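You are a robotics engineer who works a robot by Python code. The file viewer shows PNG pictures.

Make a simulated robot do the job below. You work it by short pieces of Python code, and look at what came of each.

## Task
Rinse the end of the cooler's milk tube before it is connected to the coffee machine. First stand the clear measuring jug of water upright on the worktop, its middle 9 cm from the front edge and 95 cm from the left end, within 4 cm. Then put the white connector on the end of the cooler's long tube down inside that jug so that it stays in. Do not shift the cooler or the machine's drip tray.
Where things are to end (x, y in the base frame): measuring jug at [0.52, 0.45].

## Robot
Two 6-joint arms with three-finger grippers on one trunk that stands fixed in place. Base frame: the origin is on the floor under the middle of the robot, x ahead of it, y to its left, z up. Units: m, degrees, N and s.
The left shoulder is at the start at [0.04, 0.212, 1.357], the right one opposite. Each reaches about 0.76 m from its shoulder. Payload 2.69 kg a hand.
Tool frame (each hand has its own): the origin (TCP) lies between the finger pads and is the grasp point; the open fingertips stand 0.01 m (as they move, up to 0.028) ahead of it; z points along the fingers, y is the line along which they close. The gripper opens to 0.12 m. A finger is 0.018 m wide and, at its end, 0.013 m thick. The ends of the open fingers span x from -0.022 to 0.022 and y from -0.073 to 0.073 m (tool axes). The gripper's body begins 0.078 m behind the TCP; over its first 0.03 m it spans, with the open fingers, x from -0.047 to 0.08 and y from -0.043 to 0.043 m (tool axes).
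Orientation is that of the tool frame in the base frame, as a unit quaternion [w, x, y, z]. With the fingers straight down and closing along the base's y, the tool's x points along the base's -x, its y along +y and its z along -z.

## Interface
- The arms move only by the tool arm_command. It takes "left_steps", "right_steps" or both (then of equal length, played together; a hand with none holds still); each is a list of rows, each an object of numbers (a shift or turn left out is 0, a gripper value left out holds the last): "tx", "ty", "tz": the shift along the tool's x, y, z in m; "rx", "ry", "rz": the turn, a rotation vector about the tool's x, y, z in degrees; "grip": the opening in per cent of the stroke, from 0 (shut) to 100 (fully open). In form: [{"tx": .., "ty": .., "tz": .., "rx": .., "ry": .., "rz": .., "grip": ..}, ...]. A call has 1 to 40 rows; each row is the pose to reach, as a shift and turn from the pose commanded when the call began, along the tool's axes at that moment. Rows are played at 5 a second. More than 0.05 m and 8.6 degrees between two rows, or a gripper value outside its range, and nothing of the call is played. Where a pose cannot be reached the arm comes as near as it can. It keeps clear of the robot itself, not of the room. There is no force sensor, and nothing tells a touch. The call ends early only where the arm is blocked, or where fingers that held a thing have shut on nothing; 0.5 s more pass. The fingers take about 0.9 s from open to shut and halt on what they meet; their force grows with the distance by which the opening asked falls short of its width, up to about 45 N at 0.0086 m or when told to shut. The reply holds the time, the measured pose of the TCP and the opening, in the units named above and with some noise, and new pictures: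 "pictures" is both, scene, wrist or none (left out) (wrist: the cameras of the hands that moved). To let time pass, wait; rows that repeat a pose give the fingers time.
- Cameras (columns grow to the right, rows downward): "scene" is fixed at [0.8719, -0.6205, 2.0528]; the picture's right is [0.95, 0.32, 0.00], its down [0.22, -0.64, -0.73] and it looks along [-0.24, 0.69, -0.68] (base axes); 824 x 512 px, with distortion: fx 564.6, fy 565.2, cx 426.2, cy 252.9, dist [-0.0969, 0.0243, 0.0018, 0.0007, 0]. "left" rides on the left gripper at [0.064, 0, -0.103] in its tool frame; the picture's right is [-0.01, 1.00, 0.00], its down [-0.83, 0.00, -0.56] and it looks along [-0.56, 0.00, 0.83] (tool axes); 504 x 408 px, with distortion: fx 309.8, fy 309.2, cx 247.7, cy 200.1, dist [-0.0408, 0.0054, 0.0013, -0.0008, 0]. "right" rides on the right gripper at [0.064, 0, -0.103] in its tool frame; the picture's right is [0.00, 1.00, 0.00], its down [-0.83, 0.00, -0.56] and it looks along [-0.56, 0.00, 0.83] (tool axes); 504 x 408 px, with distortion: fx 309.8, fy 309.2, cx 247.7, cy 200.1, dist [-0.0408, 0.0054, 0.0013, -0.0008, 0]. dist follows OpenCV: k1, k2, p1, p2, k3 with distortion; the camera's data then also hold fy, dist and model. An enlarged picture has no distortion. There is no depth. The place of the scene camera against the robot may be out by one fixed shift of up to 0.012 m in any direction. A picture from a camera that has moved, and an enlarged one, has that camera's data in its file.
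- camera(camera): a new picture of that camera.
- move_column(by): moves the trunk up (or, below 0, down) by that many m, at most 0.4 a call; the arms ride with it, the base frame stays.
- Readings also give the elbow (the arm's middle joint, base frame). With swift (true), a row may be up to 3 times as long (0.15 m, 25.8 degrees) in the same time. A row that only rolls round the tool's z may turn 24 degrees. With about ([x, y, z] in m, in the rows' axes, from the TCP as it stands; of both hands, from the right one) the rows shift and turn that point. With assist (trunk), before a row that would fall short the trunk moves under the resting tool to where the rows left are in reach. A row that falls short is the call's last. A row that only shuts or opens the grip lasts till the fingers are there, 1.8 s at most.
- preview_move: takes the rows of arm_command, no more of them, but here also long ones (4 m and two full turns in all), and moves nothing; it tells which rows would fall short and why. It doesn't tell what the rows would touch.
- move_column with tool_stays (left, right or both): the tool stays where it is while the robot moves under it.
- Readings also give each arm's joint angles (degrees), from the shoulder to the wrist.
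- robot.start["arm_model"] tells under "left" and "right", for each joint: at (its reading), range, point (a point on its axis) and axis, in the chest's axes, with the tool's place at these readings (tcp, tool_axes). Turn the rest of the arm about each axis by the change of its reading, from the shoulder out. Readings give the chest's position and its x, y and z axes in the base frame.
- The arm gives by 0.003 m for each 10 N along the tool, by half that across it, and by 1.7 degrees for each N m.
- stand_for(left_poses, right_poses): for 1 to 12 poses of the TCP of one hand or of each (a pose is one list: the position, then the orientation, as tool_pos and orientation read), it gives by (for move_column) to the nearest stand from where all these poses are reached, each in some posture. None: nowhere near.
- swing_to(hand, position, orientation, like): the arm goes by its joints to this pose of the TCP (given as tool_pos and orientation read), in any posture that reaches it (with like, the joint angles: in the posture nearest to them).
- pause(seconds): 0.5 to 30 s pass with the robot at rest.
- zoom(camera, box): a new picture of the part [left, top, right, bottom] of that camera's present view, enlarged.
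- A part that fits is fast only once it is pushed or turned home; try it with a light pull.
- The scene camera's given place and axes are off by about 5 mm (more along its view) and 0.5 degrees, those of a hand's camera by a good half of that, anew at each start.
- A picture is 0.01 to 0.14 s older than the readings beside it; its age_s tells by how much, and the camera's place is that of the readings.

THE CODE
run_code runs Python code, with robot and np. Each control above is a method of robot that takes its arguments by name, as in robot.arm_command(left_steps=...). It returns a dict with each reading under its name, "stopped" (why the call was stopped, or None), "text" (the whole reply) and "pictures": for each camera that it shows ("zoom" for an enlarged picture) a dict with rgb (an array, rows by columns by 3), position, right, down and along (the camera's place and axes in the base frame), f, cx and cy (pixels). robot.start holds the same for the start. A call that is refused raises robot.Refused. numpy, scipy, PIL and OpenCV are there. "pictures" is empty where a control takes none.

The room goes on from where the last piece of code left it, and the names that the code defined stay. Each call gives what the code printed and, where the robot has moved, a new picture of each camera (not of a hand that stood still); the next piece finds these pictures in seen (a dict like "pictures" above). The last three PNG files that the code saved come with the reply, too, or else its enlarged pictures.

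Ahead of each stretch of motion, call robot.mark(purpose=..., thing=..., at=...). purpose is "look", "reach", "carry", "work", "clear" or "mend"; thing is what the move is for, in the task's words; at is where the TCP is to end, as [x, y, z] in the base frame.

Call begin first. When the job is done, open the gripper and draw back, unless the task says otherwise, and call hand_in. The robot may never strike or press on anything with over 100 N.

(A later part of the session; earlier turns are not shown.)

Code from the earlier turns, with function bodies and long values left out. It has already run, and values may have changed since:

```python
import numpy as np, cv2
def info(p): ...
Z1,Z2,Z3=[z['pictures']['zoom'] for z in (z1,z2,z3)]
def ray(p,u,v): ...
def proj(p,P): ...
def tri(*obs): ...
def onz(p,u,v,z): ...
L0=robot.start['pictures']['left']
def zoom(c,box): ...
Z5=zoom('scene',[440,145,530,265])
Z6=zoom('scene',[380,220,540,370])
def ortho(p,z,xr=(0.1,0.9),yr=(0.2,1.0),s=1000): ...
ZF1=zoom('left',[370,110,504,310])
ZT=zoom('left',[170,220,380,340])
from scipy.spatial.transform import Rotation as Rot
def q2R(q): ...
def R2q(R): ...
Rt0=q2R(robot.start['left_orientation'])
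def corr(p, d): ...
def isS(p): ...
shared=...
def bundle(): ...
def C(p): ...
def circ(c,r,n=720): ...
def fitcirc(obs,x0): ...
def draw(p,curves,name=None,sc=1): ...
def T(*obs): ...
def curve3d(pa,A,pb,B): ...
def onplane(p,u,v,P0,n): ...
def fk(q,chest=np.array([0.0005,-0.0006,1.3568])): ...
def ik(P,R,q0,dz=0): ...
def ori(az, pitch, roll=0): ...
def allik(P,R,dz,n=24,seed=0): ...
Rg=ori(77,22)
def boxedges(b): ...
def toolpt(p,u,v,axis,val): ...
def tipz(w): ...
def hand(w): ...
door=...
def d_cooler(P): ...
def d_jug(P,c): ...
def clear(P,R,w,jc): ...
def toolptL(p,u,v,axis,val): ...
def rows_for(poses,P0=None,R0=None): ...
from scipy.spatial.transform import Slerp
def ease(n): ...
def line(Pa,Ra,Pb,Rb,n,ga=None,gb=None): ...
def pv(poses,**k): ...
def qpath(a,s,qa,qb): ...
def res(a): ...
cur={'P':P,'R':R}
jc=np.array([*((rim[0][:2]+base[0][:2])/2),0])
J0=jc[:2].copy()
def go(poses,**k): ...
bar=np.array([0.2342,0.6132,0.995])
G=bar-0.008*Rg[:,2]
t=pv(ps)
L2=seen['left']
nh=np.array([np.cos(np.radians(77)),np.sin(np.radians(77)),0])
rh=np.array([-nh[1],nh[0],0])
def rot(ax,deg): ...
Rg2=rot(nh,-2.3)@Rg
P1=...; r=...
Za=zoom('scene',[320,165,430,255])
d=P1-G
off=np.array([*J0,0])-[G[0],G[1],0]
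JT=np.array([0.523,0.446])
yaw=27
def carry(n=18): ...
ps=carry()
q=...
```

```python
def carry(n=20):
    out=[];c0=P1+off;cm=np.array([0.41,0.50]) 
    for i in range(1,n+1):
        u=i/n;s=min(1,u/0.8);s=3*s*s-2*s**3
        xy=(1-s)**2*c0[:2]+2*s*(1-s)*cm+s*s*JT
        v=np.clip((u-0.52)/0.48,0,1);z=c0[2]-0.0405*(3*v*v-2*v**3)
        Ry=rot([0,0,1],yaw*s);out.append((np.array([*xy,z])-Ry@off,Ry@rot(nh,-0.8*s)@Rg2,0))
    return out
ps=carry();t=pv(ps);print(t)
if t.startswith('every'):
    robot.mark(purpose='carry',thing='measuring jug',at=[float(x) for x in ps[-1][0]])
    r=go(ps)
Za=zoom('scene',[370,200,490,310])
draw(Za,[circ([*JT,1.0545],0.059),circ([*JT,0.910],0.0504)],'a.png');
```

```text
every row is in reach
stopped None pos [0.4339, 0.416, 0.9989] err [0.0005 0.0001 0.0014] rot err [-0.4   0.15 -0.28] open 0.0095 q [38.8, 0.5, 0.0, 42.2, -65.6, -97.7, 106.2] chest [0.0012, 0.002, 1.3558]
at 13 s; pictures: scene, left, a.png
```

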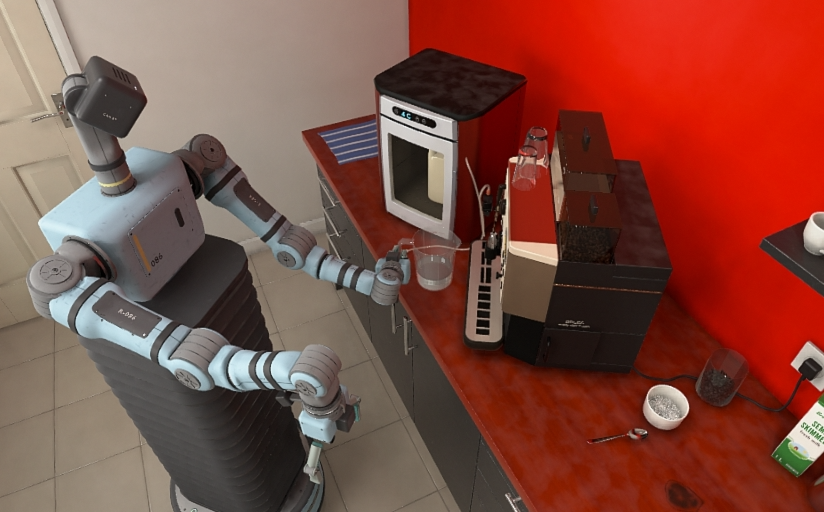

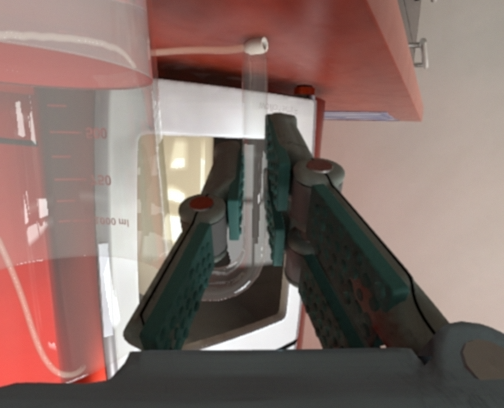

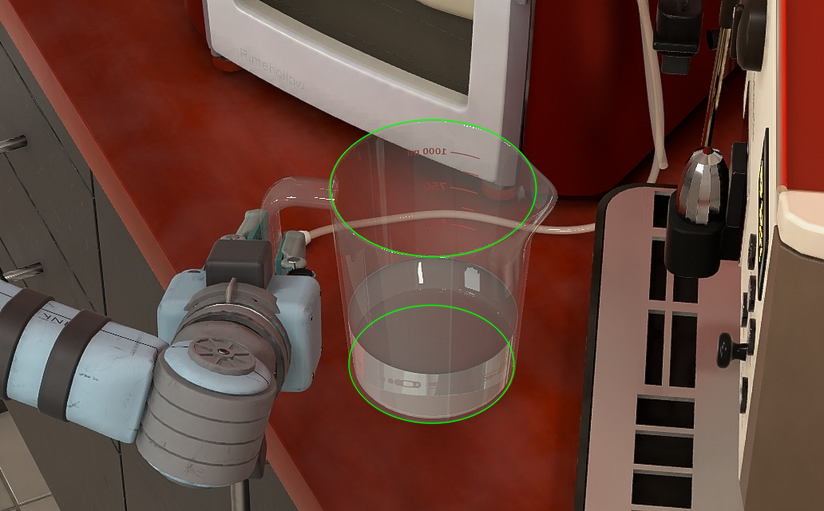

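```python
L3=seen['left']
ZK=zoom('left',[140,5,290,110]);ZA=zoom('left',[0,220,160,400])
draw(ZK,[np.array([[0.4081,0.5184,0.9135]])],'a.png',2);draw(ZA,[np.array([[0.557,0.606,1.22]])],'b.png',1);
```

```text
at 13 s; pictures: a.png, b.png
```

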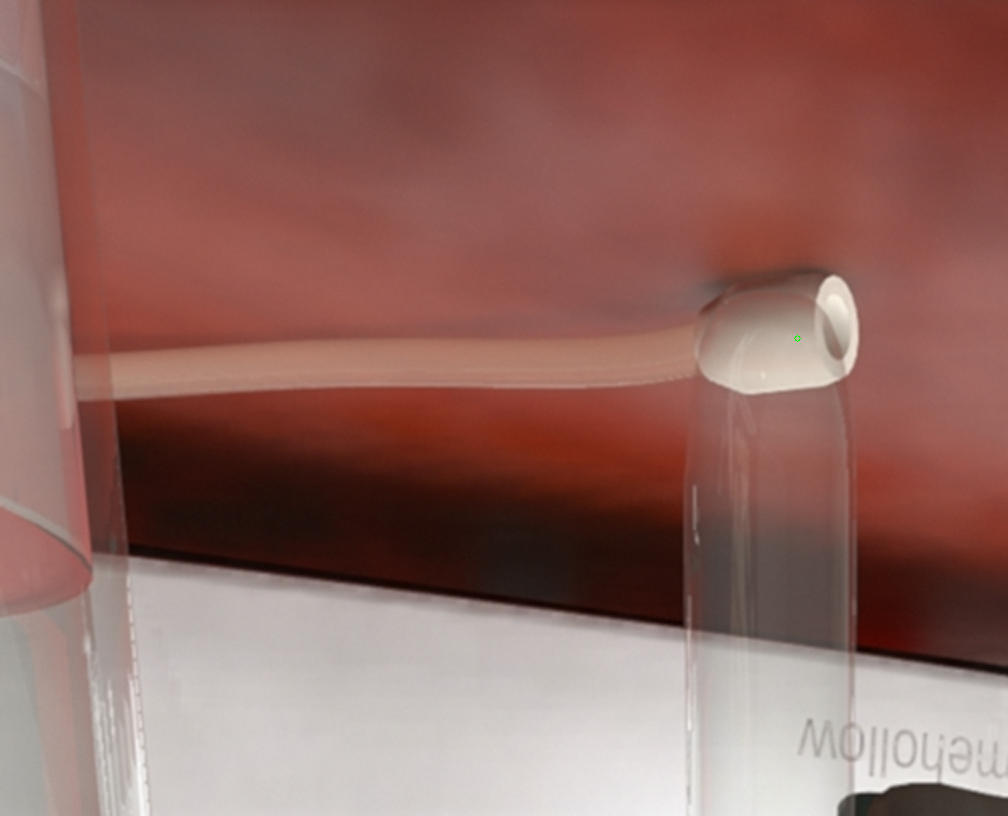

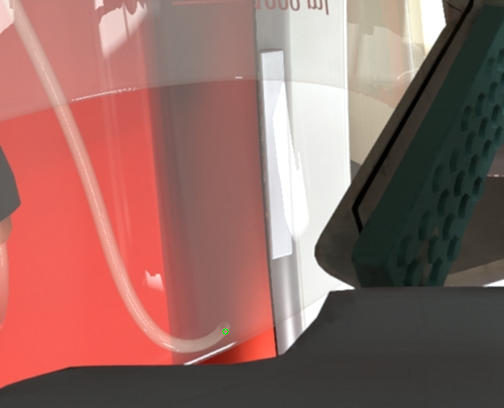

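```python
shared['conn'].append((ZK,390,168))
shared['cend']=[(Z2,459,467),(Z3,131,319),(ZK,418,164)]
dS,dL=bundle()
print(proj(C(ZA),[[0.557,0.606,1.22]]))
print('top of arc',T((Z5,332,58),(ZA,185,347)))
curve3d(Z5,[(336,80),(350,115),(366,160),(381,205)],ZA,[(15,12),(50,85),(80,165),(108,250),(135,310),(160,338),(185,347)])
tb=curve3d(ZF1,[(176,79),(183,89),(190,100),(197,113),(203,128)],ZK,[(390,168),(345,176),(290,182),(220,181),(160,182),(100,185),(40,189)])
cz=np.linalg.norm(np.array([0.409,0.519,0.913])-ZK['position']);dep=(np.array([0.409,0.519,0.913])-ZK['position'])@ZK['along']
a=ray(C(ZK),380,141)[1];b=ray(C(ZK),380,196)[1];print('conn dia',np.arccos(a@b)*cz)
a=ray(C(ZK),220,169)[1];b=ray(C(ZK),220,193)[1];print('tube dia',np.arccos(a@b)*np.linalg.norm(tb[2]-ZK['position']))
```

```text
cost 5.755082430573437 dS [-0.13   -0.2166 -0.1287 -0.0025  0.     -0.0024] dL [ 0.0018  0.1375  0.0316 -0.0026 -0.0006 -0.0004]
conn [0.4089 0.5197 0.9131]
500 [0.3357 0.6464 0.9762]
1000 [0.3365 0.6502 1.0306]
750 [0.3359 0.6484 1.0041]
s1 [0.701  0.2385 0.9743]
s2 [0.7318 0.2455 0.9744]
s3 [0.6636 0.4014 0.9738]
s4 [0.6944 0.4077 0.9735]
cend [0.4044 0.5154 0.9132]
[[224.7551561  331.75295934]]
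top of arc (array([0.5659, 0.5996, 1.2225]), [0.0065, 0.0065])
(336, 80) [185. 347.] [0.5672 0.5915 1.2143] [0.002, 0.002]
(350, 115) [153. 332.] [0.5777 0.5828 1.1973] [0.0, 0.0]
(366, 160) [114. 267.] [0.5897 0.5839 1.1651] [0.0, 0.0]
(381, 205) [ 84. 177.] [0.6    0.5909 1.1274] [0.0, 0.0]
(176, 79) [331. 178.] [0.4195 0.5305 0.9136] [0.0, 0.0]
(183, 89) [281. 182.] [0.4289 0.5383 0.9135] [0.0, 0.0]
(190, 100) [227. 181.] [0.4399 0.5469 0.9124] [0.0, 0.0]
(197, 113) [165. 182.] [0.453  0.5559 0.9117] [0.0, 0.0]
(203, 128) [ 98. 185.] [0.468  0.5643 0.912 ] [0.0, 0.0]
conn dia 0.01012672191501273
tube dia 0.0048456207553096995
at 13 s; pictures: none, as the robot has not moved
```

```python
def toolpt2(p,u,v,axis,val):
    Cm=np.stack([p['right'],p['down'],p['along']],1);C0=Rt0.T@np.stack([L0['right'],L0['down'],L0['along']],1)
    R=Cm@C0.T;t=p['position']-R@[0.064,0,-0.103];n=R[:,axis]
    return (R.T@(onplane(p,u,v,t+n*val,n)-t)).round(4)
print(toolpt2(L2,219,141,0,0.009),toolpt2(L2,291,113,0,0.022),toolpt2(L3,242,140,0,0.009),toolpt2(L3,266,114,0,0.022),toolpt2(L0,107,159,0,0.009),toolpt2(L0,411,128,0,0.022))
hd=np.array([np.cos(np.radians(194)),np.sin(np.radians(194)),0])
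Hpts=np.concatenate([np.linspace(np.array([*JT,0.94])+0.094*hd,np.array([*JT,1.04])+0.095*hd,15),np.linspace(np.array([*JT,1.043])+0.058*hd,np.array([*JT,1.043])+0.09*hd,6)])
def d_handle(P): return np.linalg.norm(P[:,None]-Hpts[None],axis=2).min(1)-0.011
def clear2(P,R,w):
    o=clear(P,R,w,JT);o['handle']=min((round(float(d_handle(X@R.T+P).min()),3),k) for k,X in hand(w).items());return o
Tg=np.array([0.4355,0.5435,0.9365])
Rtube=rot([0.98,-0.2,0],2)@ori(38,90);print(Rtube[:,2],clear2(Tg,Rtube,0.03))
Pc,Rc=cur['P'].copy(),cur['R'].copy()
Ppre=Tg+[-0.012,-0.008,0.055]
def bez(c,s):
    c=[np.array(x,float) for x in c]
    while len(c)>1:c=[(1-s)*a+s*b for a,b in zip(c[:-1],c[1:])]
    return c[0]
zc=Rc[:,2]
rel=[(Pc,Rc,26),(Pc-0.008*zc,Rc,26),(Pc-0.024*zc,Rc,26),(Pc-0.042*zc,Rc,26)]
sl=Slerp([0,1],Rot.from_matrix([Rc,Rtube]));Pb=Pc-0.042*zc
sw=[]
n=16
for i in range(1,n+1):
    u=i/n;s=u+0.5*u*u*(1-u);sr=0.45*u+0.55*(3*u*u-2*u**3)
    sw.append((bez([Pb,Pb-0.07*zc+[-0.025,0,0.01],[0.31,0.36,1.08],[0.36,0.52,1.06],Ppre],s),sl(sr).as_matrix(),26))
q=np.array(r['left_joint angles'])
for P,R,gp in rel+sw:
    q,e=ik(P,R,q);print(P.round(3),q.round(),round(e,3),{k:v for k,v in clear2(P,R,gp*.0012).items()})
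print(pv(rel+sw))
```

```text
[ 0.009  -0.0158  0.0288] [0.022  0.016  0.0283] [ 0.009  -0.0054  0.0298] [0.022  0.0051 0.0271] [ 0.009  -0.0605  0.0111] [0.022  0.0605 0.0106]
[ 0.0069799   0.0342015  -0.99939058] {'jug': (0.028, 'body'), 'cooler': (0.016, 'body'), 'top': (-0.0, 'f1'), 'handle': (0.051, 'body')}
[0.433 0.416 0.997] [ 39.   1.   0.  41. -66. -97. 107.] 0.0 {'jug': (0.004, 'k1'), 'cooler': (0.148, 'f1'), 'top': (0.046, 'cam'), 'handle': (0.003, 'f2')}
[0.435 0.409 1.   ] [ 40.  -0.   0.  41. -66. -98. 107.] 0.0 {'jug': (0.006, 'k1'), 'cooler': (0.155, 'f1'), 'top': (0.049, 'cam'), 'handle': (0.003, 'f2')}
[0.438 0.394 1.006] [  40.   -2.    0.   41.  -67. -100.  107.] 0.0 {'jug': (0.009, 'f1'), 'cooler': (0.169, 'f1'), 'top': (0.055, 'cam'), 'handle': (0.005, 'f1')}
[0.442 0.378 1.013] [  41.   -4.    0.   41.  -68. -101.  107.] 0.0 {'jug': (0.011, 'f1'), 'cooler': (0.184, 'f1'), 'top': (0.062, 'cam'), 'handle': (0.01, 'f2')}
[0.437 0.364 1.022] [  37.   -6.    0.   53.  -70. -103.   98.] 0.0 {'jug': (0.022, 'f1'), 'cooler': (0.199, 'f1'), 'top': (0.076, 'cam'), 'handle': (0.02, 'f1')}
[0.427 0.356 1.031] [  32.   -7.    0.   65.  -70. -104.   89.] 0.0 {'jug': (0.034, 'f1'), 'cooler': (0.21, 'f1'), 'top': (0.091, 'cam'), 'handle': (0.026, 'f1')}
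[0.415 0.353 1.04 ] [  28.   -7.    0.   77.  -69. -105.   79.] 0.0 {'jug': (0.045, 'f1'), 'cooler': (0.216, 'f1'), 'top': (0.099, 'f2'), 'handle': (0.028, 'f1')}
[0.401 0.356 1.047] [  24.   -7.    0.   88.  -66. -106.   69.] 0.0 {'jug': (0.054, 'f1'), 'cooler': (0.218, 'f1'), 'top': (0.106, 'f2'), 'handle': (0.026, 'f1')}
[0.388 0.366 1.052] [  22.   -4.    0.   98.  -60. -109.   59.] 0.0 {'jug': (0.06, 'f1'), 'cooler': (0.214, 'f1'), 'top': (0.112, 'f2'), 'handle': (0.023, 'f1')}
[0.377 0.38  1.056] [  20.    2.    0.  106.  -51. -113.   52.] 0.0 {'jug': (0.065, 'f1'), 'cooler': (0.202, 'f2'), 'top': (0.115, 'f2'), 'handle': (0.02, 'f1')}
[0.369 0.398 1.058] [  17.    8.    0.  110.  -40. -115.   50.] 0.011 {'jug': (0.068, 'f1'), 'cooler': (0.185, 'f2'), 'top': (0.117, 'f2'), 'handle': (0.02, 'f1')}
[0.365 0.42  1.057] [  15.   17.    0.  112.  -25. -115.   52.] 0.023 {'jug': (0.069, 'f1'), 'cooler': (0.164, 'f2'), 'top': (0.116, 'f1'), 'handle': (0.024, 'f1')}
[0.364 0.442 1.053] [  13.   34.    0.  112.    3. -115.   59.] 0.02 {'jug': (0.064, 'k1'), 'cooler': (0.141, 'f2'), 'top': (0.112, 'f1'), 'handle': (0.028, 'k1')}
[0.368 0.464 1.048] [  16.   40.    0.  107.   16. -115.   58.] 0.005 {'jug': (0.06, 'k1'), 'cooler': (0.118, 'f2'), 'top': (0.106, 'f1'), 'handle': (0.028, 'k1')}
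[0.375 0.485 1.04 ] [  18.   44.    0.   99.   25. -111.   52.] 0.0 {'jug': (0.055, 'k1'), 'cooler': (0.096, 'f2'), 'top': (0.099, 'f1'), 'handle': (0.032, 'k1')}
[0.384 0.502 1.031] [  21.   46.    0.   90.   30. -106.   45.] 0.0 {'jug': (0.051, 'k1'), 'cooler': (0.076, 'f2'), 'top': (0.091, 'f1'), 'handle': (0.039, 'k1')}
[0.394 0.516 1.021] [  26.   46.    0.   79.   32. -103.   35.] 0.0 {'jug': (0.047, 'k1'), 'cooler': (0.06, 'f2'), 'top': (0.082, 'f1'), 'handle': (0.046, 'k1')}
[0.405 0.526 1.011] [  31.   44.    0.   67.   31. -100.   25.] 0.0 {'jug': (0.042, 'p1'), 'cooler': (0.047, 'box'), 'top': (0.072, 'f1'), 'handle': (0.052, 'body')}
[0.415 0.532 1.001] [ 38.  42.   0.  55.  29. -97.  16.] 0.0 {'jug': (0.038, 'body'), 'cooler': (0.034, 'box'), 'top': (0.063, 'f1'), 'handle': (0.052, 'body')}
[0.424 0.536 0.992] [ 45.  40.   0.  42.  26. -93.   9.] 0.0 {'jug': (0.031, 'body'), 'cooler': (0.026, 'box'), 'top': (0.055, 'f1'), 'handle': (0.052, 'body')}
left hand would fall short: row 11, 12, 13, 14, 15, 16, 17, 18, 19 (row 11: joint 5 at its end (1 is at the shoulder); short by 0.012 m and 4.0 degrees; another posture of the arm reaches the last pose; with assist the robot looks for a place from which the rows are in reach)
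at 13 s; pictures: scene
```

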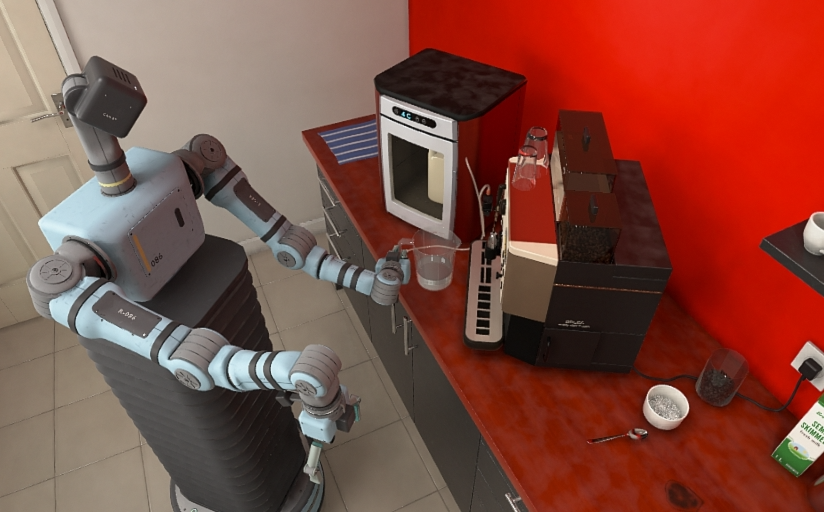

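```python
def tipz(w): return float(np.interp(w,[0,0.031,0.06,0.09,0.12],[0.028,0.028,0.026,0.02,0.01]))
Ea=Rc@ori(104,22).T;Eb=Rtube@ori(38,90).T;slE=Slerp([0,1],Rot.from_matrix([Ea,Eb]))
sw=[];n=15
for i in range(1,n+1):
    u=i/n;s=u+0.5*u*u*(1-u);sr=0.45*u+0.55*(3*u*u-2*u**3)
    R=slE(sr).as_matrix()@ori(104-66*(sr+0.4*sr*(1-sr)),22+68*(sr-0.4*sr*(1-sr)))
    sw.append((bez([Pb,Pb+[-0.02,-0.06,0.012],[0.31,0.36,1.02],[0.36,0.52,1.02],Ppre],s),R,26))
q=np.array(r['left_joint angles']);pr=Rc
for P,R,gp in rel+sw:
    q,e=ik(P,R,q);print(P.round(3),q.round(),round(e,3),round(np.degrees(Rot.from_matrix(pr.T@R).magnitude()),1),list(clear2(P,R,gp*.0012).values()));pr=R
print(pv(rel+sw))
```

```text
[0.433 0.416 0.997] [ 39.   1.   0.  41. -66. -97. 107.] 0.0 0.0 [(0.004, 'k1'), (0.148, 'f1'), (0.046, 'cam'), (0.003, 'f2')]
[0.435 0.409 1.   ] [ 40.  -0.   0.  41. -66. -98. 107.] 0.0 0.0 [(0.006, 'k1'), (0.155, 'f1'), (0.049, 'cam'), (0.003, 'f2')]
[0.438 0.394 1.006] [  40.   -2.    0.   41.  -67. -100.  107.] 0.0 0.0 [(0.009, 'f1'), (0.169, 'f1'), (0.055, 'cam'), (0.005, 'f1')]
[0.442 0.378 1.013] [  41.   -4.    0.   41.  -68. -101.  107.] 0.0 0.0 [(0.011, 'f1'), (0.184, 'f1'), (0.062, 'cam'), (0.01, 'f2')]
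[0.434 0.364 1.016] [  35.   -6.    0.   55.  -71. -101.   99.] 0.0 3.7 [(0.024, 'f1'), (0.2, 'f1'), (0.068, 'cam'), (0.019, 'f1')]
[0.422 0.356 1.018] [  28.   -8.    0.   69.  -72. -100.   90.] 0.0 4.9 [(0.037, 'f1'), (0.211, 'f1'), (0.074, 'cam'), (0.025, 'f1')]
[0.408 0.355 1.02 ] [ 21.  -8.   0.  82. -71. -97.  82.] 0.0 5.9 [(0.049, 'f1'), (0.217, 'f1'), (0.078, 'f2'), (0.028, 'f1')]
[0.394 0.36  1.02 ] [ 14.  -8.   0.  95. -66. -94.  73.] 0.0 6.7 [(0.058, 'f1'), (0.217, 'f2'), (0.078, 'f2'), (0.027, 'f1')]
[0.381 0.371 1.02 ] [  9.  -4.   0. 105. -57. -94.  65.] 0.0 7.3 [(0.064, 'f1'), (0.208, 'f2'), (0.077, 'f2'), (0.023, 'f1')]
[0.37  0.388 1.02 ] [  5.   4.   0. 114. -44. -97.  60.] 0.0 7.7 [(0.067, 'f1'), (0.192, 'f2'), (0.076, 'f2'), (0.019, 'f1')]
[0.364 0.409 1.019] [   3.   15.    0.  118.  -27. -101.   60.] 0.0 7.9 [(0.067, 'f1'), (0.171, 'f2'), (0.075, 'f2'), (0.018, 'f1')]
[0.363 0.432 1.017] [   1.   29.    0.  119.   -7. -102.   64.] 0.0 8.1 [(0.067, 'f1'), (0.148, 'f2'), (0.073, 'f2'), (0.024, 'f1')]
[0.365 0.456 1.015] [  0.  42.   0. 116.  12. -97.  67.] 0.0 8.0 [(0.066, 'f1'), (0.123, 'f2'), (0.071, 'f2'), (0.025, 'k1')]
[0.372 0.478 1.012] [  2.  50.   0. 108.  27. -91.  63.] 0.0 7.8 [(0.063, 'k1'), (0.1, 'f2'), (0.069, 'f2'), (0.032, 'k1')]
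[0.381 0.498 1.008] [  7.  52.   0.  98.  36. -89.  52.] 0.0 7.4 [(0.058, 'k1'), (0.079, 'f2'), (0.066, 'f2'), (0.038, 'p1')]
[0.392 0.514 1.004] [ 15.  50.   0.  86.  39. -91.  40.] 0.0 6.9 [(0.053, 'k1'), (0.062, 'f2'), (0.064, 'f2'), (0.044, 'p1')]
[0.403 0.525 1.   ] [ 25.  47.   0.  72.  37. -94.  28.] 0.0 6.1 [(0.046, 'body'), (0.049, 'f2'), (0.061, 'f2'), (0.049, 'body')]
[0.414 0.532 0.996] [ 35.  43.   0.  58.  32. -95.  17.] 0.0 5.1 [(0.038, 'body'), (0.035, 'box'), (0.058, 'f1'), (0.05, 'body')]
[0.424 0.536 0.992] [ 45.  40.   0.  42.  26. -93.   9.] 0.0 3.8 [(0.031, 'body'), (0.026, 'box'), (0.055, 'f1'), (0.052, 'body')]
every row is in reach
at 13 s; pictures: scene
```

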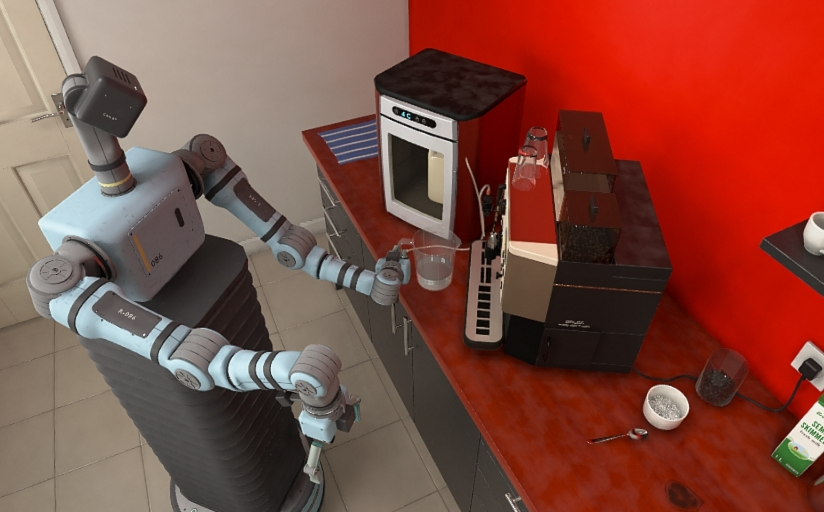

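```python
robot.mark(purpose='clear',thing='measuring jug',at=[float(x) for x in rel[-1][0]])
r=go(rel)
Za=zoom('scene',[370,200,490,310])
draw(Za,[circ([*JT,1.0545],0.059),circ([*JT,0.910],0.0504)],'a.png');
```

```text
stopped None pos [0.441, 0.3772, 1.0141] err [-0.0009 -0.0008  0.0009] rot err [-0.17  0.08 -0.14] open 0.0307 q [40.9, -4.0, 0.0, 41.8, -68.6, -101.5, 106.0] chest [-0.0002, 0.0006, 1.3558]
at 15 s; pictures: scene, left, a.png
```

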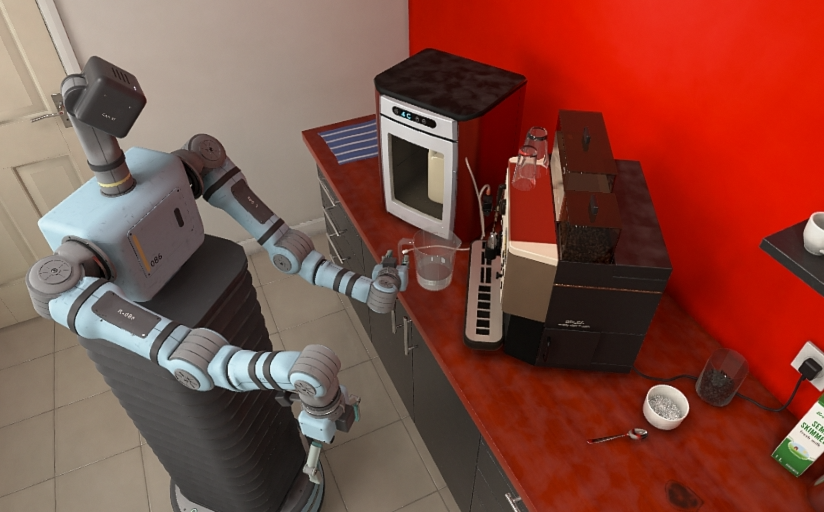

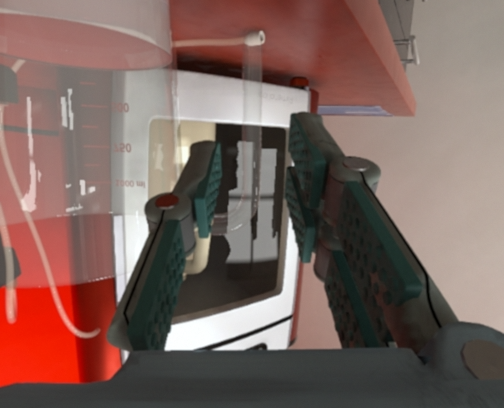

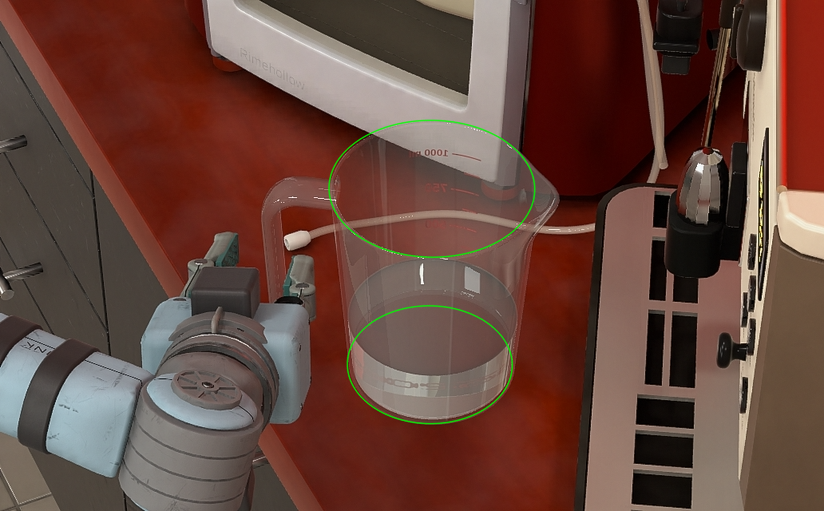

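```python
L4=seen['left'];ZK2=zoom('left',[150,0,300,105])
robot.mark(purpose='reach',thing="white connector on the cooler's long tube",at=[float(x) for x in sw[-1][0]])
r=go(sw)
ZK3=zoom('left',[170,0,340,170]);Za=zoom('scene',[360,140,500,300])
draw(ZK3,[np.array([[0.4089,0.5197,0.9131]]),tb],'a.png',2);draw(Za,[],'b.png');
```

```text
stopped None pos [0.4233, 0.5354, 0.991] err [-0.0002 -0.0001 -0.0005] rot err [ 0.   -0.02  0.07] open 0.0307 q [45.0, 40.2, 0.0, 42.0, 25.7, -92.8, 9.3] chest [-0.0002, 0.0005, 1.3558]
at 19 s; pictures: scene, left, a.png, b.png
```

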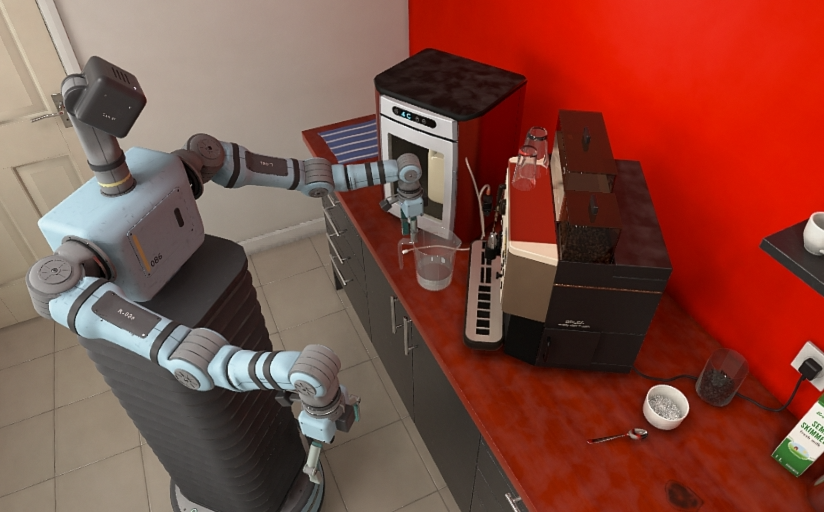

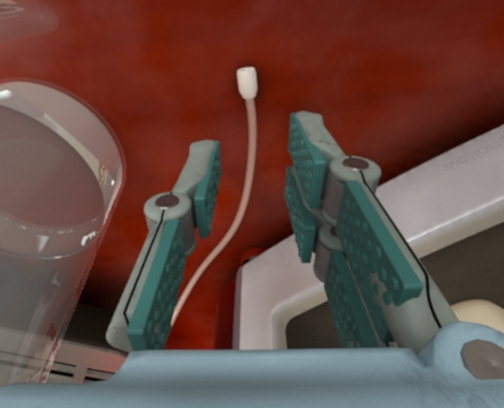

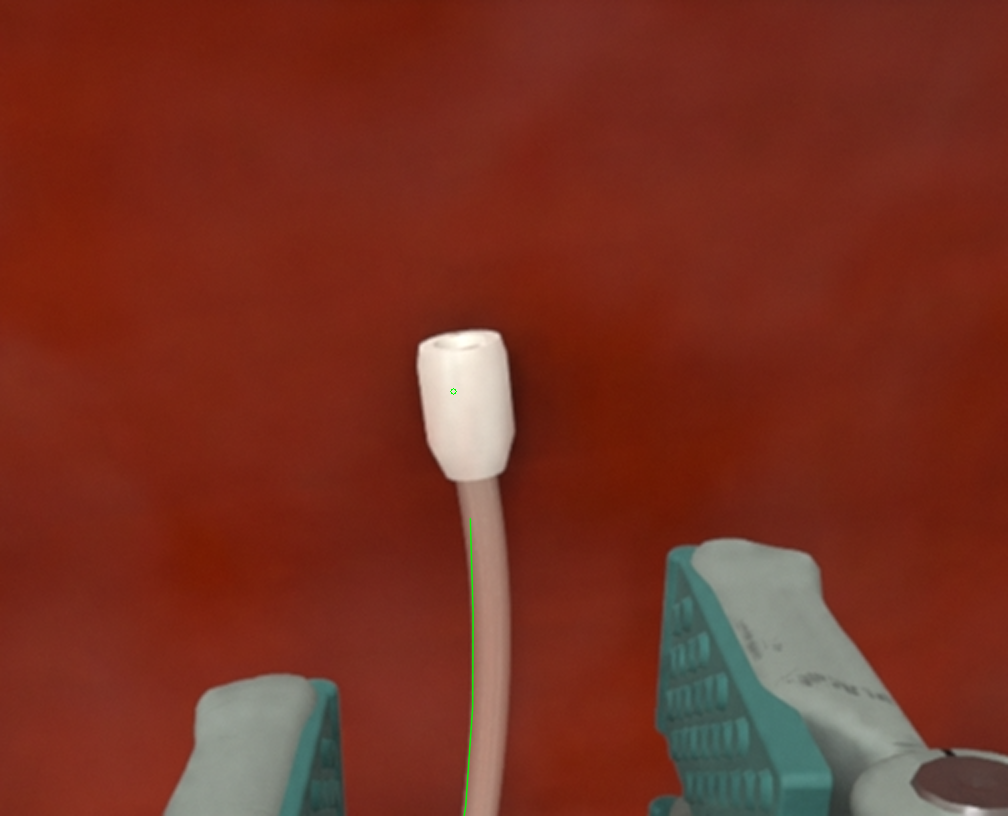

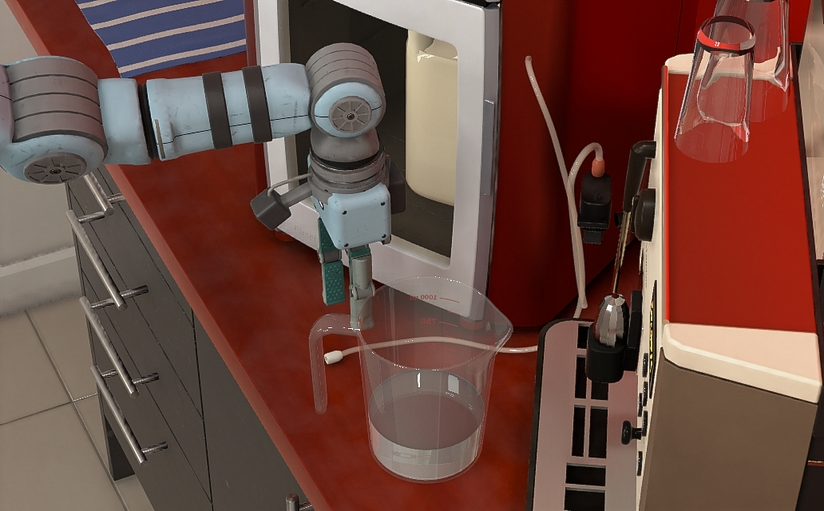

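```python
L5=seen['left']
shared['conn'].append((ZK3,233,200));shared['cend'].append((ZK3,230,170))
shared['cneck']=[(ZK,349,174),(ZK3,238,238),(Z2,487,459)]
shared['dcorner']=[(Z2,716,392),(ZF1,233,187),(L5,243,266)]
dS,dL=bundle()
print(T((ZK,390,168),(ZK3,233,200)),T((ZK,418,164),(ZK3,230,170)))
tb=curve3d(L5,[(251,105),(253,125),(253,145),(251,165),(248,185),(243,205)],ZK,[(390,168),(345,176),(290,182),(220,181),(160,182),(100,185),(40,189)])
print('door',[onz(C(L5),u,v,0.931) for u,v in[(243,266),(290,237),(383,186),(440,157),(500,127)]])
draw(ZK2,[tb],'a.png',2);
```

```text
cost 11.673532895013953 dS [-0.0698 -0.1877 -0.1142 -0.0031  0.0013 -0.0019] dL [ 1.242e-01  3.372e-01  6.140e-02 -3.200e-03 -4.000e-04 -2.000e-04]
conn [0.4085 0.5216 0.9123]
500 [0.3354 0.6482 0.9755]
1000 [0.3362 0.6518 1.0301]
750 [0.3356 0.6501 1.0035]
s1 [0.7006 0.24   0.9728]
s2 [0.7315 0.2471 0.9729]
s3 [0.6634 0.403  0.9727]
s4 [0.6941 0.4093 0.9723]
cend [0.4038 0.517  0.9124]
cneck [0.4153 0.5282 0.9125]
dcorner [0.5182 0.6007 0.9275]
(array([0.4086, 0.5217, 0.9124]), [0.0002, 0.0002]) (array([0.4038, 0.5171, 0.9123]), [0.0001, 0.0001])
(251, 105) [336. 178.] [0.4178 0.5316 0.9128] [0.0, 0.0]
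(253, 125) [288. 182.] [0.4268 0.5403 0.9125] [0.0, 0.0]
(253, 145) [235. 181.] [0.4375 0.5489 0.9114] [0.0, 0.0]
(251, 165) [176. 181.] [0.4499 0.5572 0.9108] [0.0, 0.0]
(248, 185) [116. 184.] [0.4635 0.5652 0.9108] [0.0, 0.0]
(243, 205) [ 50. 188.] [0.4787 0.5726 0.9116] [0.0, 0.0]
door [array([0.5126, 0.5983, 0.931 ]), array([0.4699, 0.6069, 0.931 ]), array([0.4029, 0.6252, 0.931 ]), array([0.3683, 0.6364, 0.931 ]), array([0.3352, 0.6475, 0.931 ])]
at 19 s; pictures: a.png
```

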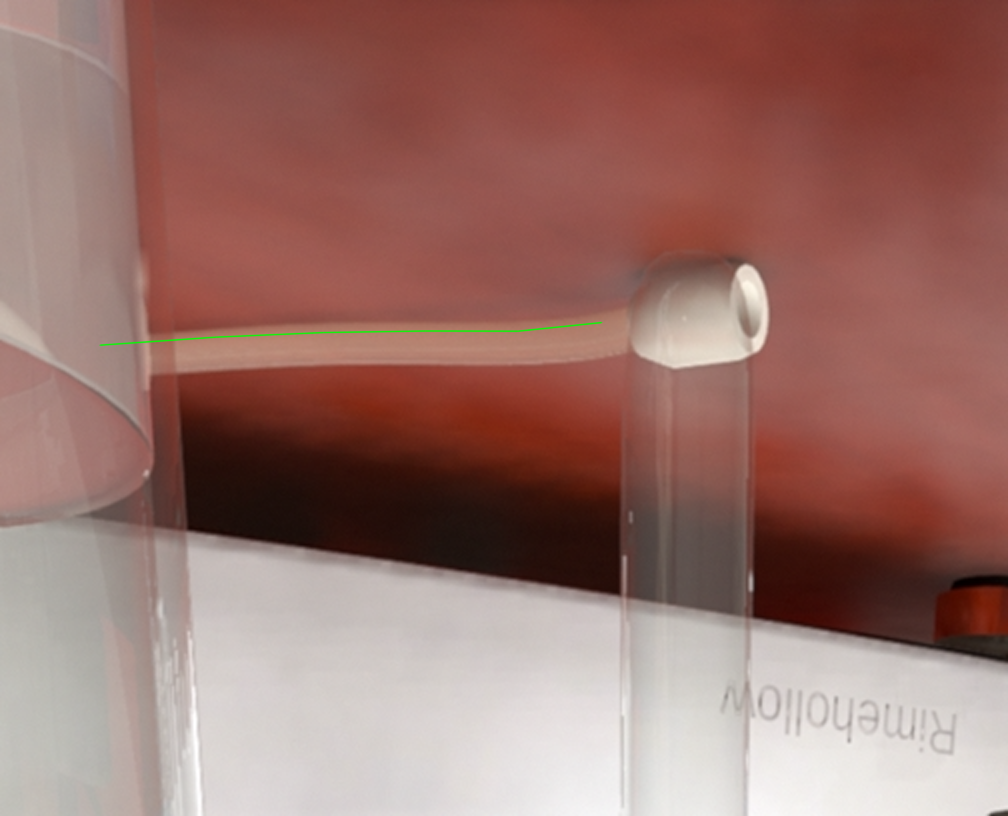

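```python
door=door+[0,0.005];JT=np.array([0.5245,0.448])
Rtube=rot([0.98,-0.2,0],1.5)@ori(35,90)
Tg=np.array([0.4422,0.5522,0.9088])-0.028*Rtube[:,2]
ps=line(cur['P'],cur['R'],Tg,Rtube,6,26,17)
print(clear2(Tg,Rtube,0.025));t=pv(ps);print(t)
if t.startswith('every'):
    robot.mark(purpose='reach',thing="white connector on the cooler's long tube",at=[float(x) for x in Tg])
    r=go(ps)
ZK4=zoom('left',[140,0,380,290]);Za=zoom('scene',[385,215,450,270])
draw(ZK4,[np.array([[0.4085,0.5216,0.9123]]),tb],'a.png',2);draw(Za,[],'b.png');
```

```text
{'jug': (0.03, 'body'), 'cooler': (0.01, 'body'), 'top': (0.0, 'f1'), 'handle': (0.058, 'body')}
left hand would fall short: row 3, 4, 5, 6 (row 3: the arm is stretched; short by 0.003 m and 0.0 degrees; the last pose is in reach with the trunk moved by -0.1 m; with assist the robot looks for a place from which the rows are in reach)
at 19 s; pictures: scene, a.png, b.png
```

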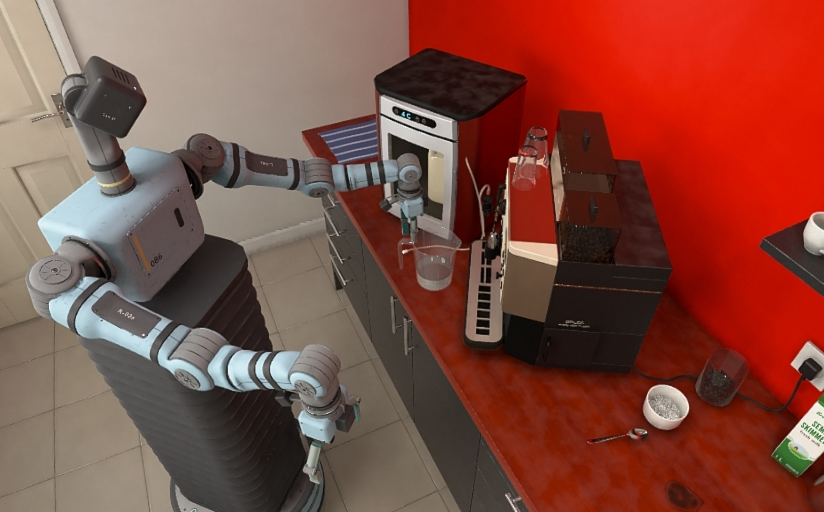

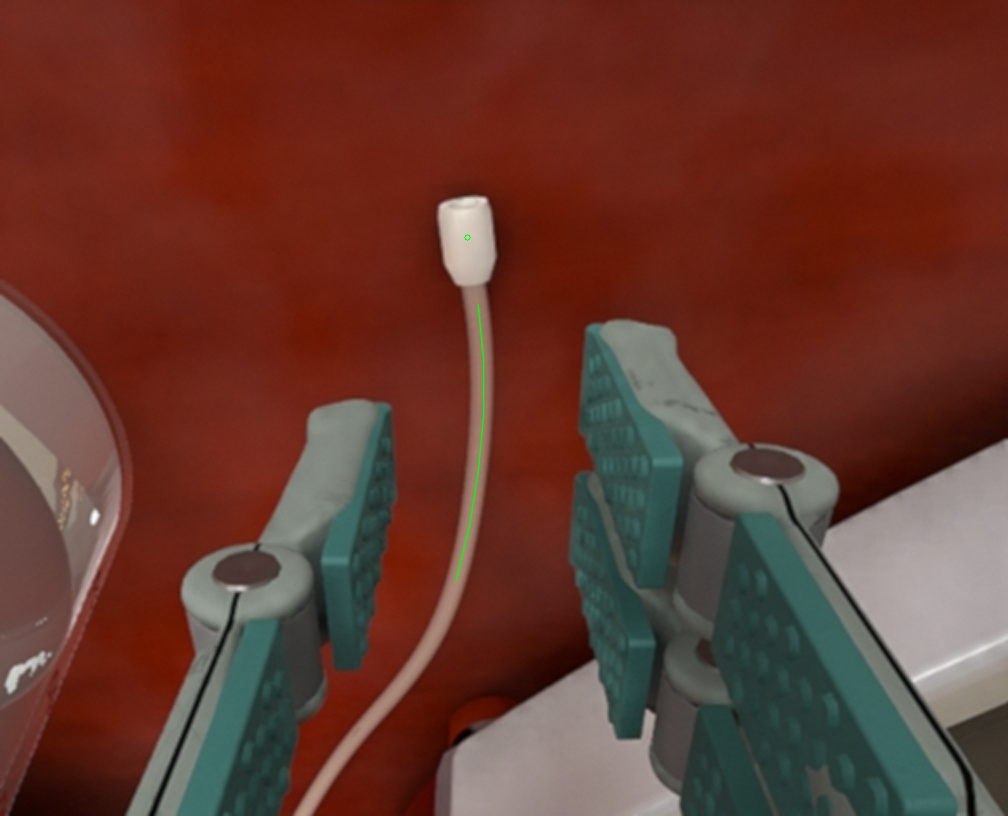

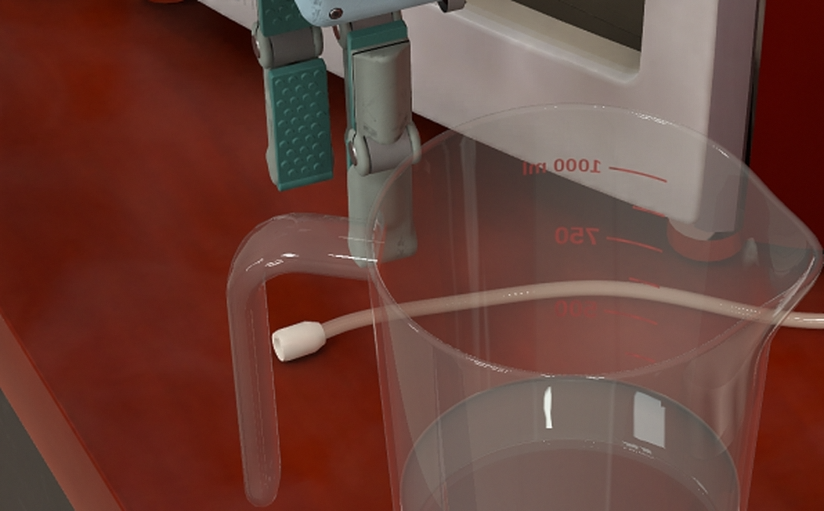

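```python
qn=np.array(r['left_joint angles'])
for dz in(-0.07,-0.09,-0.11):
    print(dz,'pick',[x.round(3) for x in ik(Tg,Rtube,qn,dz)])
for dz in (-0.1,0):
  for nm,tp,az,pit in[('up',[0.44,0.53,1.085],38,85),('up',[0.45,0.53,1.085],38,65),('above',[0.535,0.46,1.09],45,65),('above',[0.535,0.46,1.09],45,55),('rim',[0.535,0.46,1.04],45,62),('in',[0.532,0.456,0.98],45,70),('in',[0.532,0.456,0.97],45,80)]:
    R=ori(az,pit);P=np.array(tp)-0.025*R[:,2];q,e=ik(P,R,qn,dz);print(dz,nm,pit,q.round(),round(e,4),list(clear2(P,R,0.02).values()))
```

```text
-0.07 pick [array([ 65.089,  38.656,   0.   ,  12.009,  14.4  , -80.804,  -2.912]), np.float64(0.002)]
-0.09 pick [array([ 62.568,  39.474,   0.   ,  20.908,  16.03 , -88.   ,  -1.409]), np.float64(0.0)]
-0.11 pick [array([ 6.0859e+01,  4.0357e+01,  0.0000e+00,  2.8314e+01,  1.7421e+01,
       -9.3937e+01,  1.3000e-02]), np.float64(0.0)]
-0.1 up 85 [  80.   40.    0.   35.    7. -115.    2.] 0.0209 [(0.044, 'f1'), (0.037, 'body'), (0.172, 'f2'), (0.074, 'f1')]
-0.1 up 65 [  45.   52.    0.   90.   35. -114.   28.] 0.0 [(0.037, 'f1'), (0.045, 'f2'), (0.165, 'f2'), (0.072, 'f1')]
-0.1 above 65 [  62.   27.    0.   74.    3. -115.   25.] 0.0 [(0.041, 'f2'), (0.107, 'f2'), (0.17, 'f2'), (0.05, 'f2')]
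-0.1 above 55 [  53.   27.    0.   88.    0. -112.   28.] 0.0 [(0.039, 'f2'), (0.107, 'f2'), (0.167, 'f2'), (0.05, 'f2')]
-0.1 rim 62 [  51.   27.    0.   80.    5. -108.   29.] 0.0 [(0.014, 'f2'), (0.107, 'f2'), (0.119, 'f2'), (0.024, 'k2')]
-0.1 in 70 [  51.   27.    0.   68.    8. -103.   29.] 0.0 [(0.005, 'p2'), (0.11, 'f2'), (0.062, 'f2'), (0.006, 'p2')]
-0.1 in 80 [  61.   27.    0.   47.    9. -101.   25.] 0.0 [(0.012, 'body'), (0.105, 'body'), (0.055, 'f2'), (0.017, 'p2')]
0 up 85 [  51.   44.    0.   59.   28. -111.   14.] 0.0 [(0.044, 'f1'), (0.037, 'body'), (0.172, 'f2'), (0.074, 'f1')]
0 up 65 [ 28.  52.   0.  90.  37. -97.  33.] 0.0 [(0.037, 'f1'), (0.045, 'f2'), (0.165, 'f2'), (0.072, 'f1')]
0 above 65 [  48.   27.    0.   74.    7. -103.   31.] 0.0 [(0.041, 'f2'), (0.107, 'f2'), (0.17, 'f2'), (0.05, 'f2')]
0 above 55 [ 39.  26.   0.  86.   2. -98.  34.] 0.0 [(0.039, 'f2'), (0.107, 'f2'), (0.167, 'f2'), (0.05, 'f2')]
0 rim 62 [ 40.  26.   0.  75.   5. -93.  33.] 0.0 [(0.014, 'f2'), (0.107, 'f2'), (0.119, 'f2'), (0.024, 'k2')]
0 in 70 [ 43.  25.   0.  58.   8. -86.  31.] 0.0 [(0.005, 'p2'), (0.11, 'f2'), (0.062, 'f2'), (0.006, 'p2')]
0 in 80 [ 58.  25.   0.  29.   9. -80.  24.] 0.0 [(0.012, 'body'), (0.105, 'body'), (0.055, 'f2'), (0.017, 'p2')]
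at 19 s; pictures: none, as the robot has not moved
```

```python
robot.mark(purpose='reach',thing="white connector on the cooler's long tube",at=[float(x) for x in Tg])
r=robot.move_column(by=-0.09,tool_stays='left');print(r['text'])
print((np.array(r['left_tool_pos'])-cur['P']).round(4),np.degrees(Rot.from_matrix(q2R(r['left_orientation'])@cur['R'].T).as_rotvec()).round(2))
print(pv(ps))
```

```text
clock: 20.9
left_tool_pos: [0.4246, 0.5354, 0.9916]
left_orientation: [0.009, -0.326, 0.945, 0.015]
left_opening: 0.0307
left_joint angles: [49.4, 44.1, 0.0, 54.6, 27.2, -109.1, 12.1]
left_elbow: [0.2167, 0.4152, 1.1489]
right_tool_pos: [0.5522, -0.2123, 1.0469]
right_orientation: [0.001, 0.0, 1.0, 0.001]
right_opening: 0.1201
right_joint angles: [69.6, 0.0, 0.0, 45.6, 0.1, -115.1, 0.0]
right_elbow: [0.3217, -0.209, 1.1893]
trunk travel left (down, up): [-0.394, 0.103]
chest position: [0.001, 0.0002, 1.2676]
chest axes: [[1.0, 0.0, -0.0002], [0.0, 1.0, -0.0002], [0.0002, 0.0002, 1.0]]
[ 0.0011 -0.0001  0.0001] [ 0.   -0.02  0.07]
every row is in reach
at 21 s; pictures: scene, right
```

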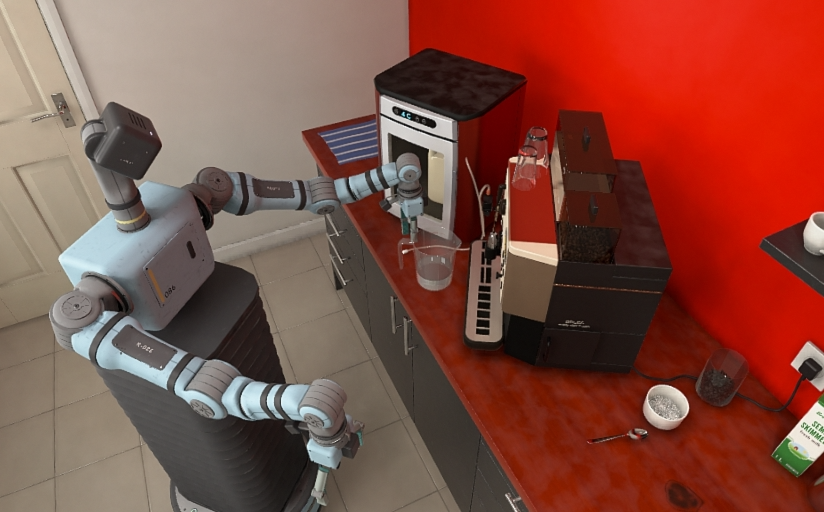

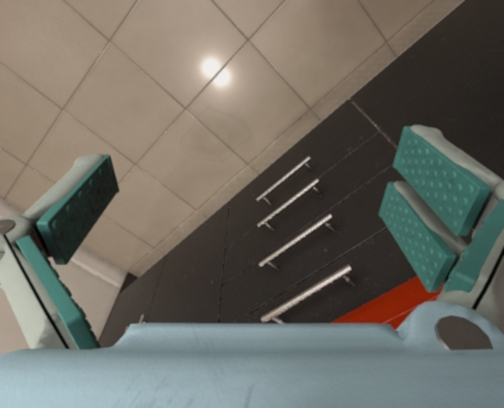

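```python
sl=Slerp([0,1],Rot.from_matrix([cur['R'],Rtube]))
ps=[(cur['P']+(Tg-cur['P'])*s,sl(s).as_matrix(),26-8*s) for s in(0.14,0.38,0.63,0.82,0.94,1.0)]
r=go(ps)
ZK4=zoom('left',[160,20,360,220]);Za=zoom('scene',[385,215,450,270])
draw(ZK4,[np.array([[0.4085,0.5216,0.9123]])],'a.png',2);draw(Za,[],'b.png');
```

```text
stopped None pos [0.4421, 0.5493, 0.9384] err [ 0.     -0.0022  0.0016] rot err [-0.28 -0.04 -0.2 ] open 0.0215 q [64.0, 39.3, 0.0, 18.4, 15.3, -87.0, -2.1] chest [-0.001, -0.0017, 1.267]
at 22 s; pictures: scene, left, a.png, b.png
```

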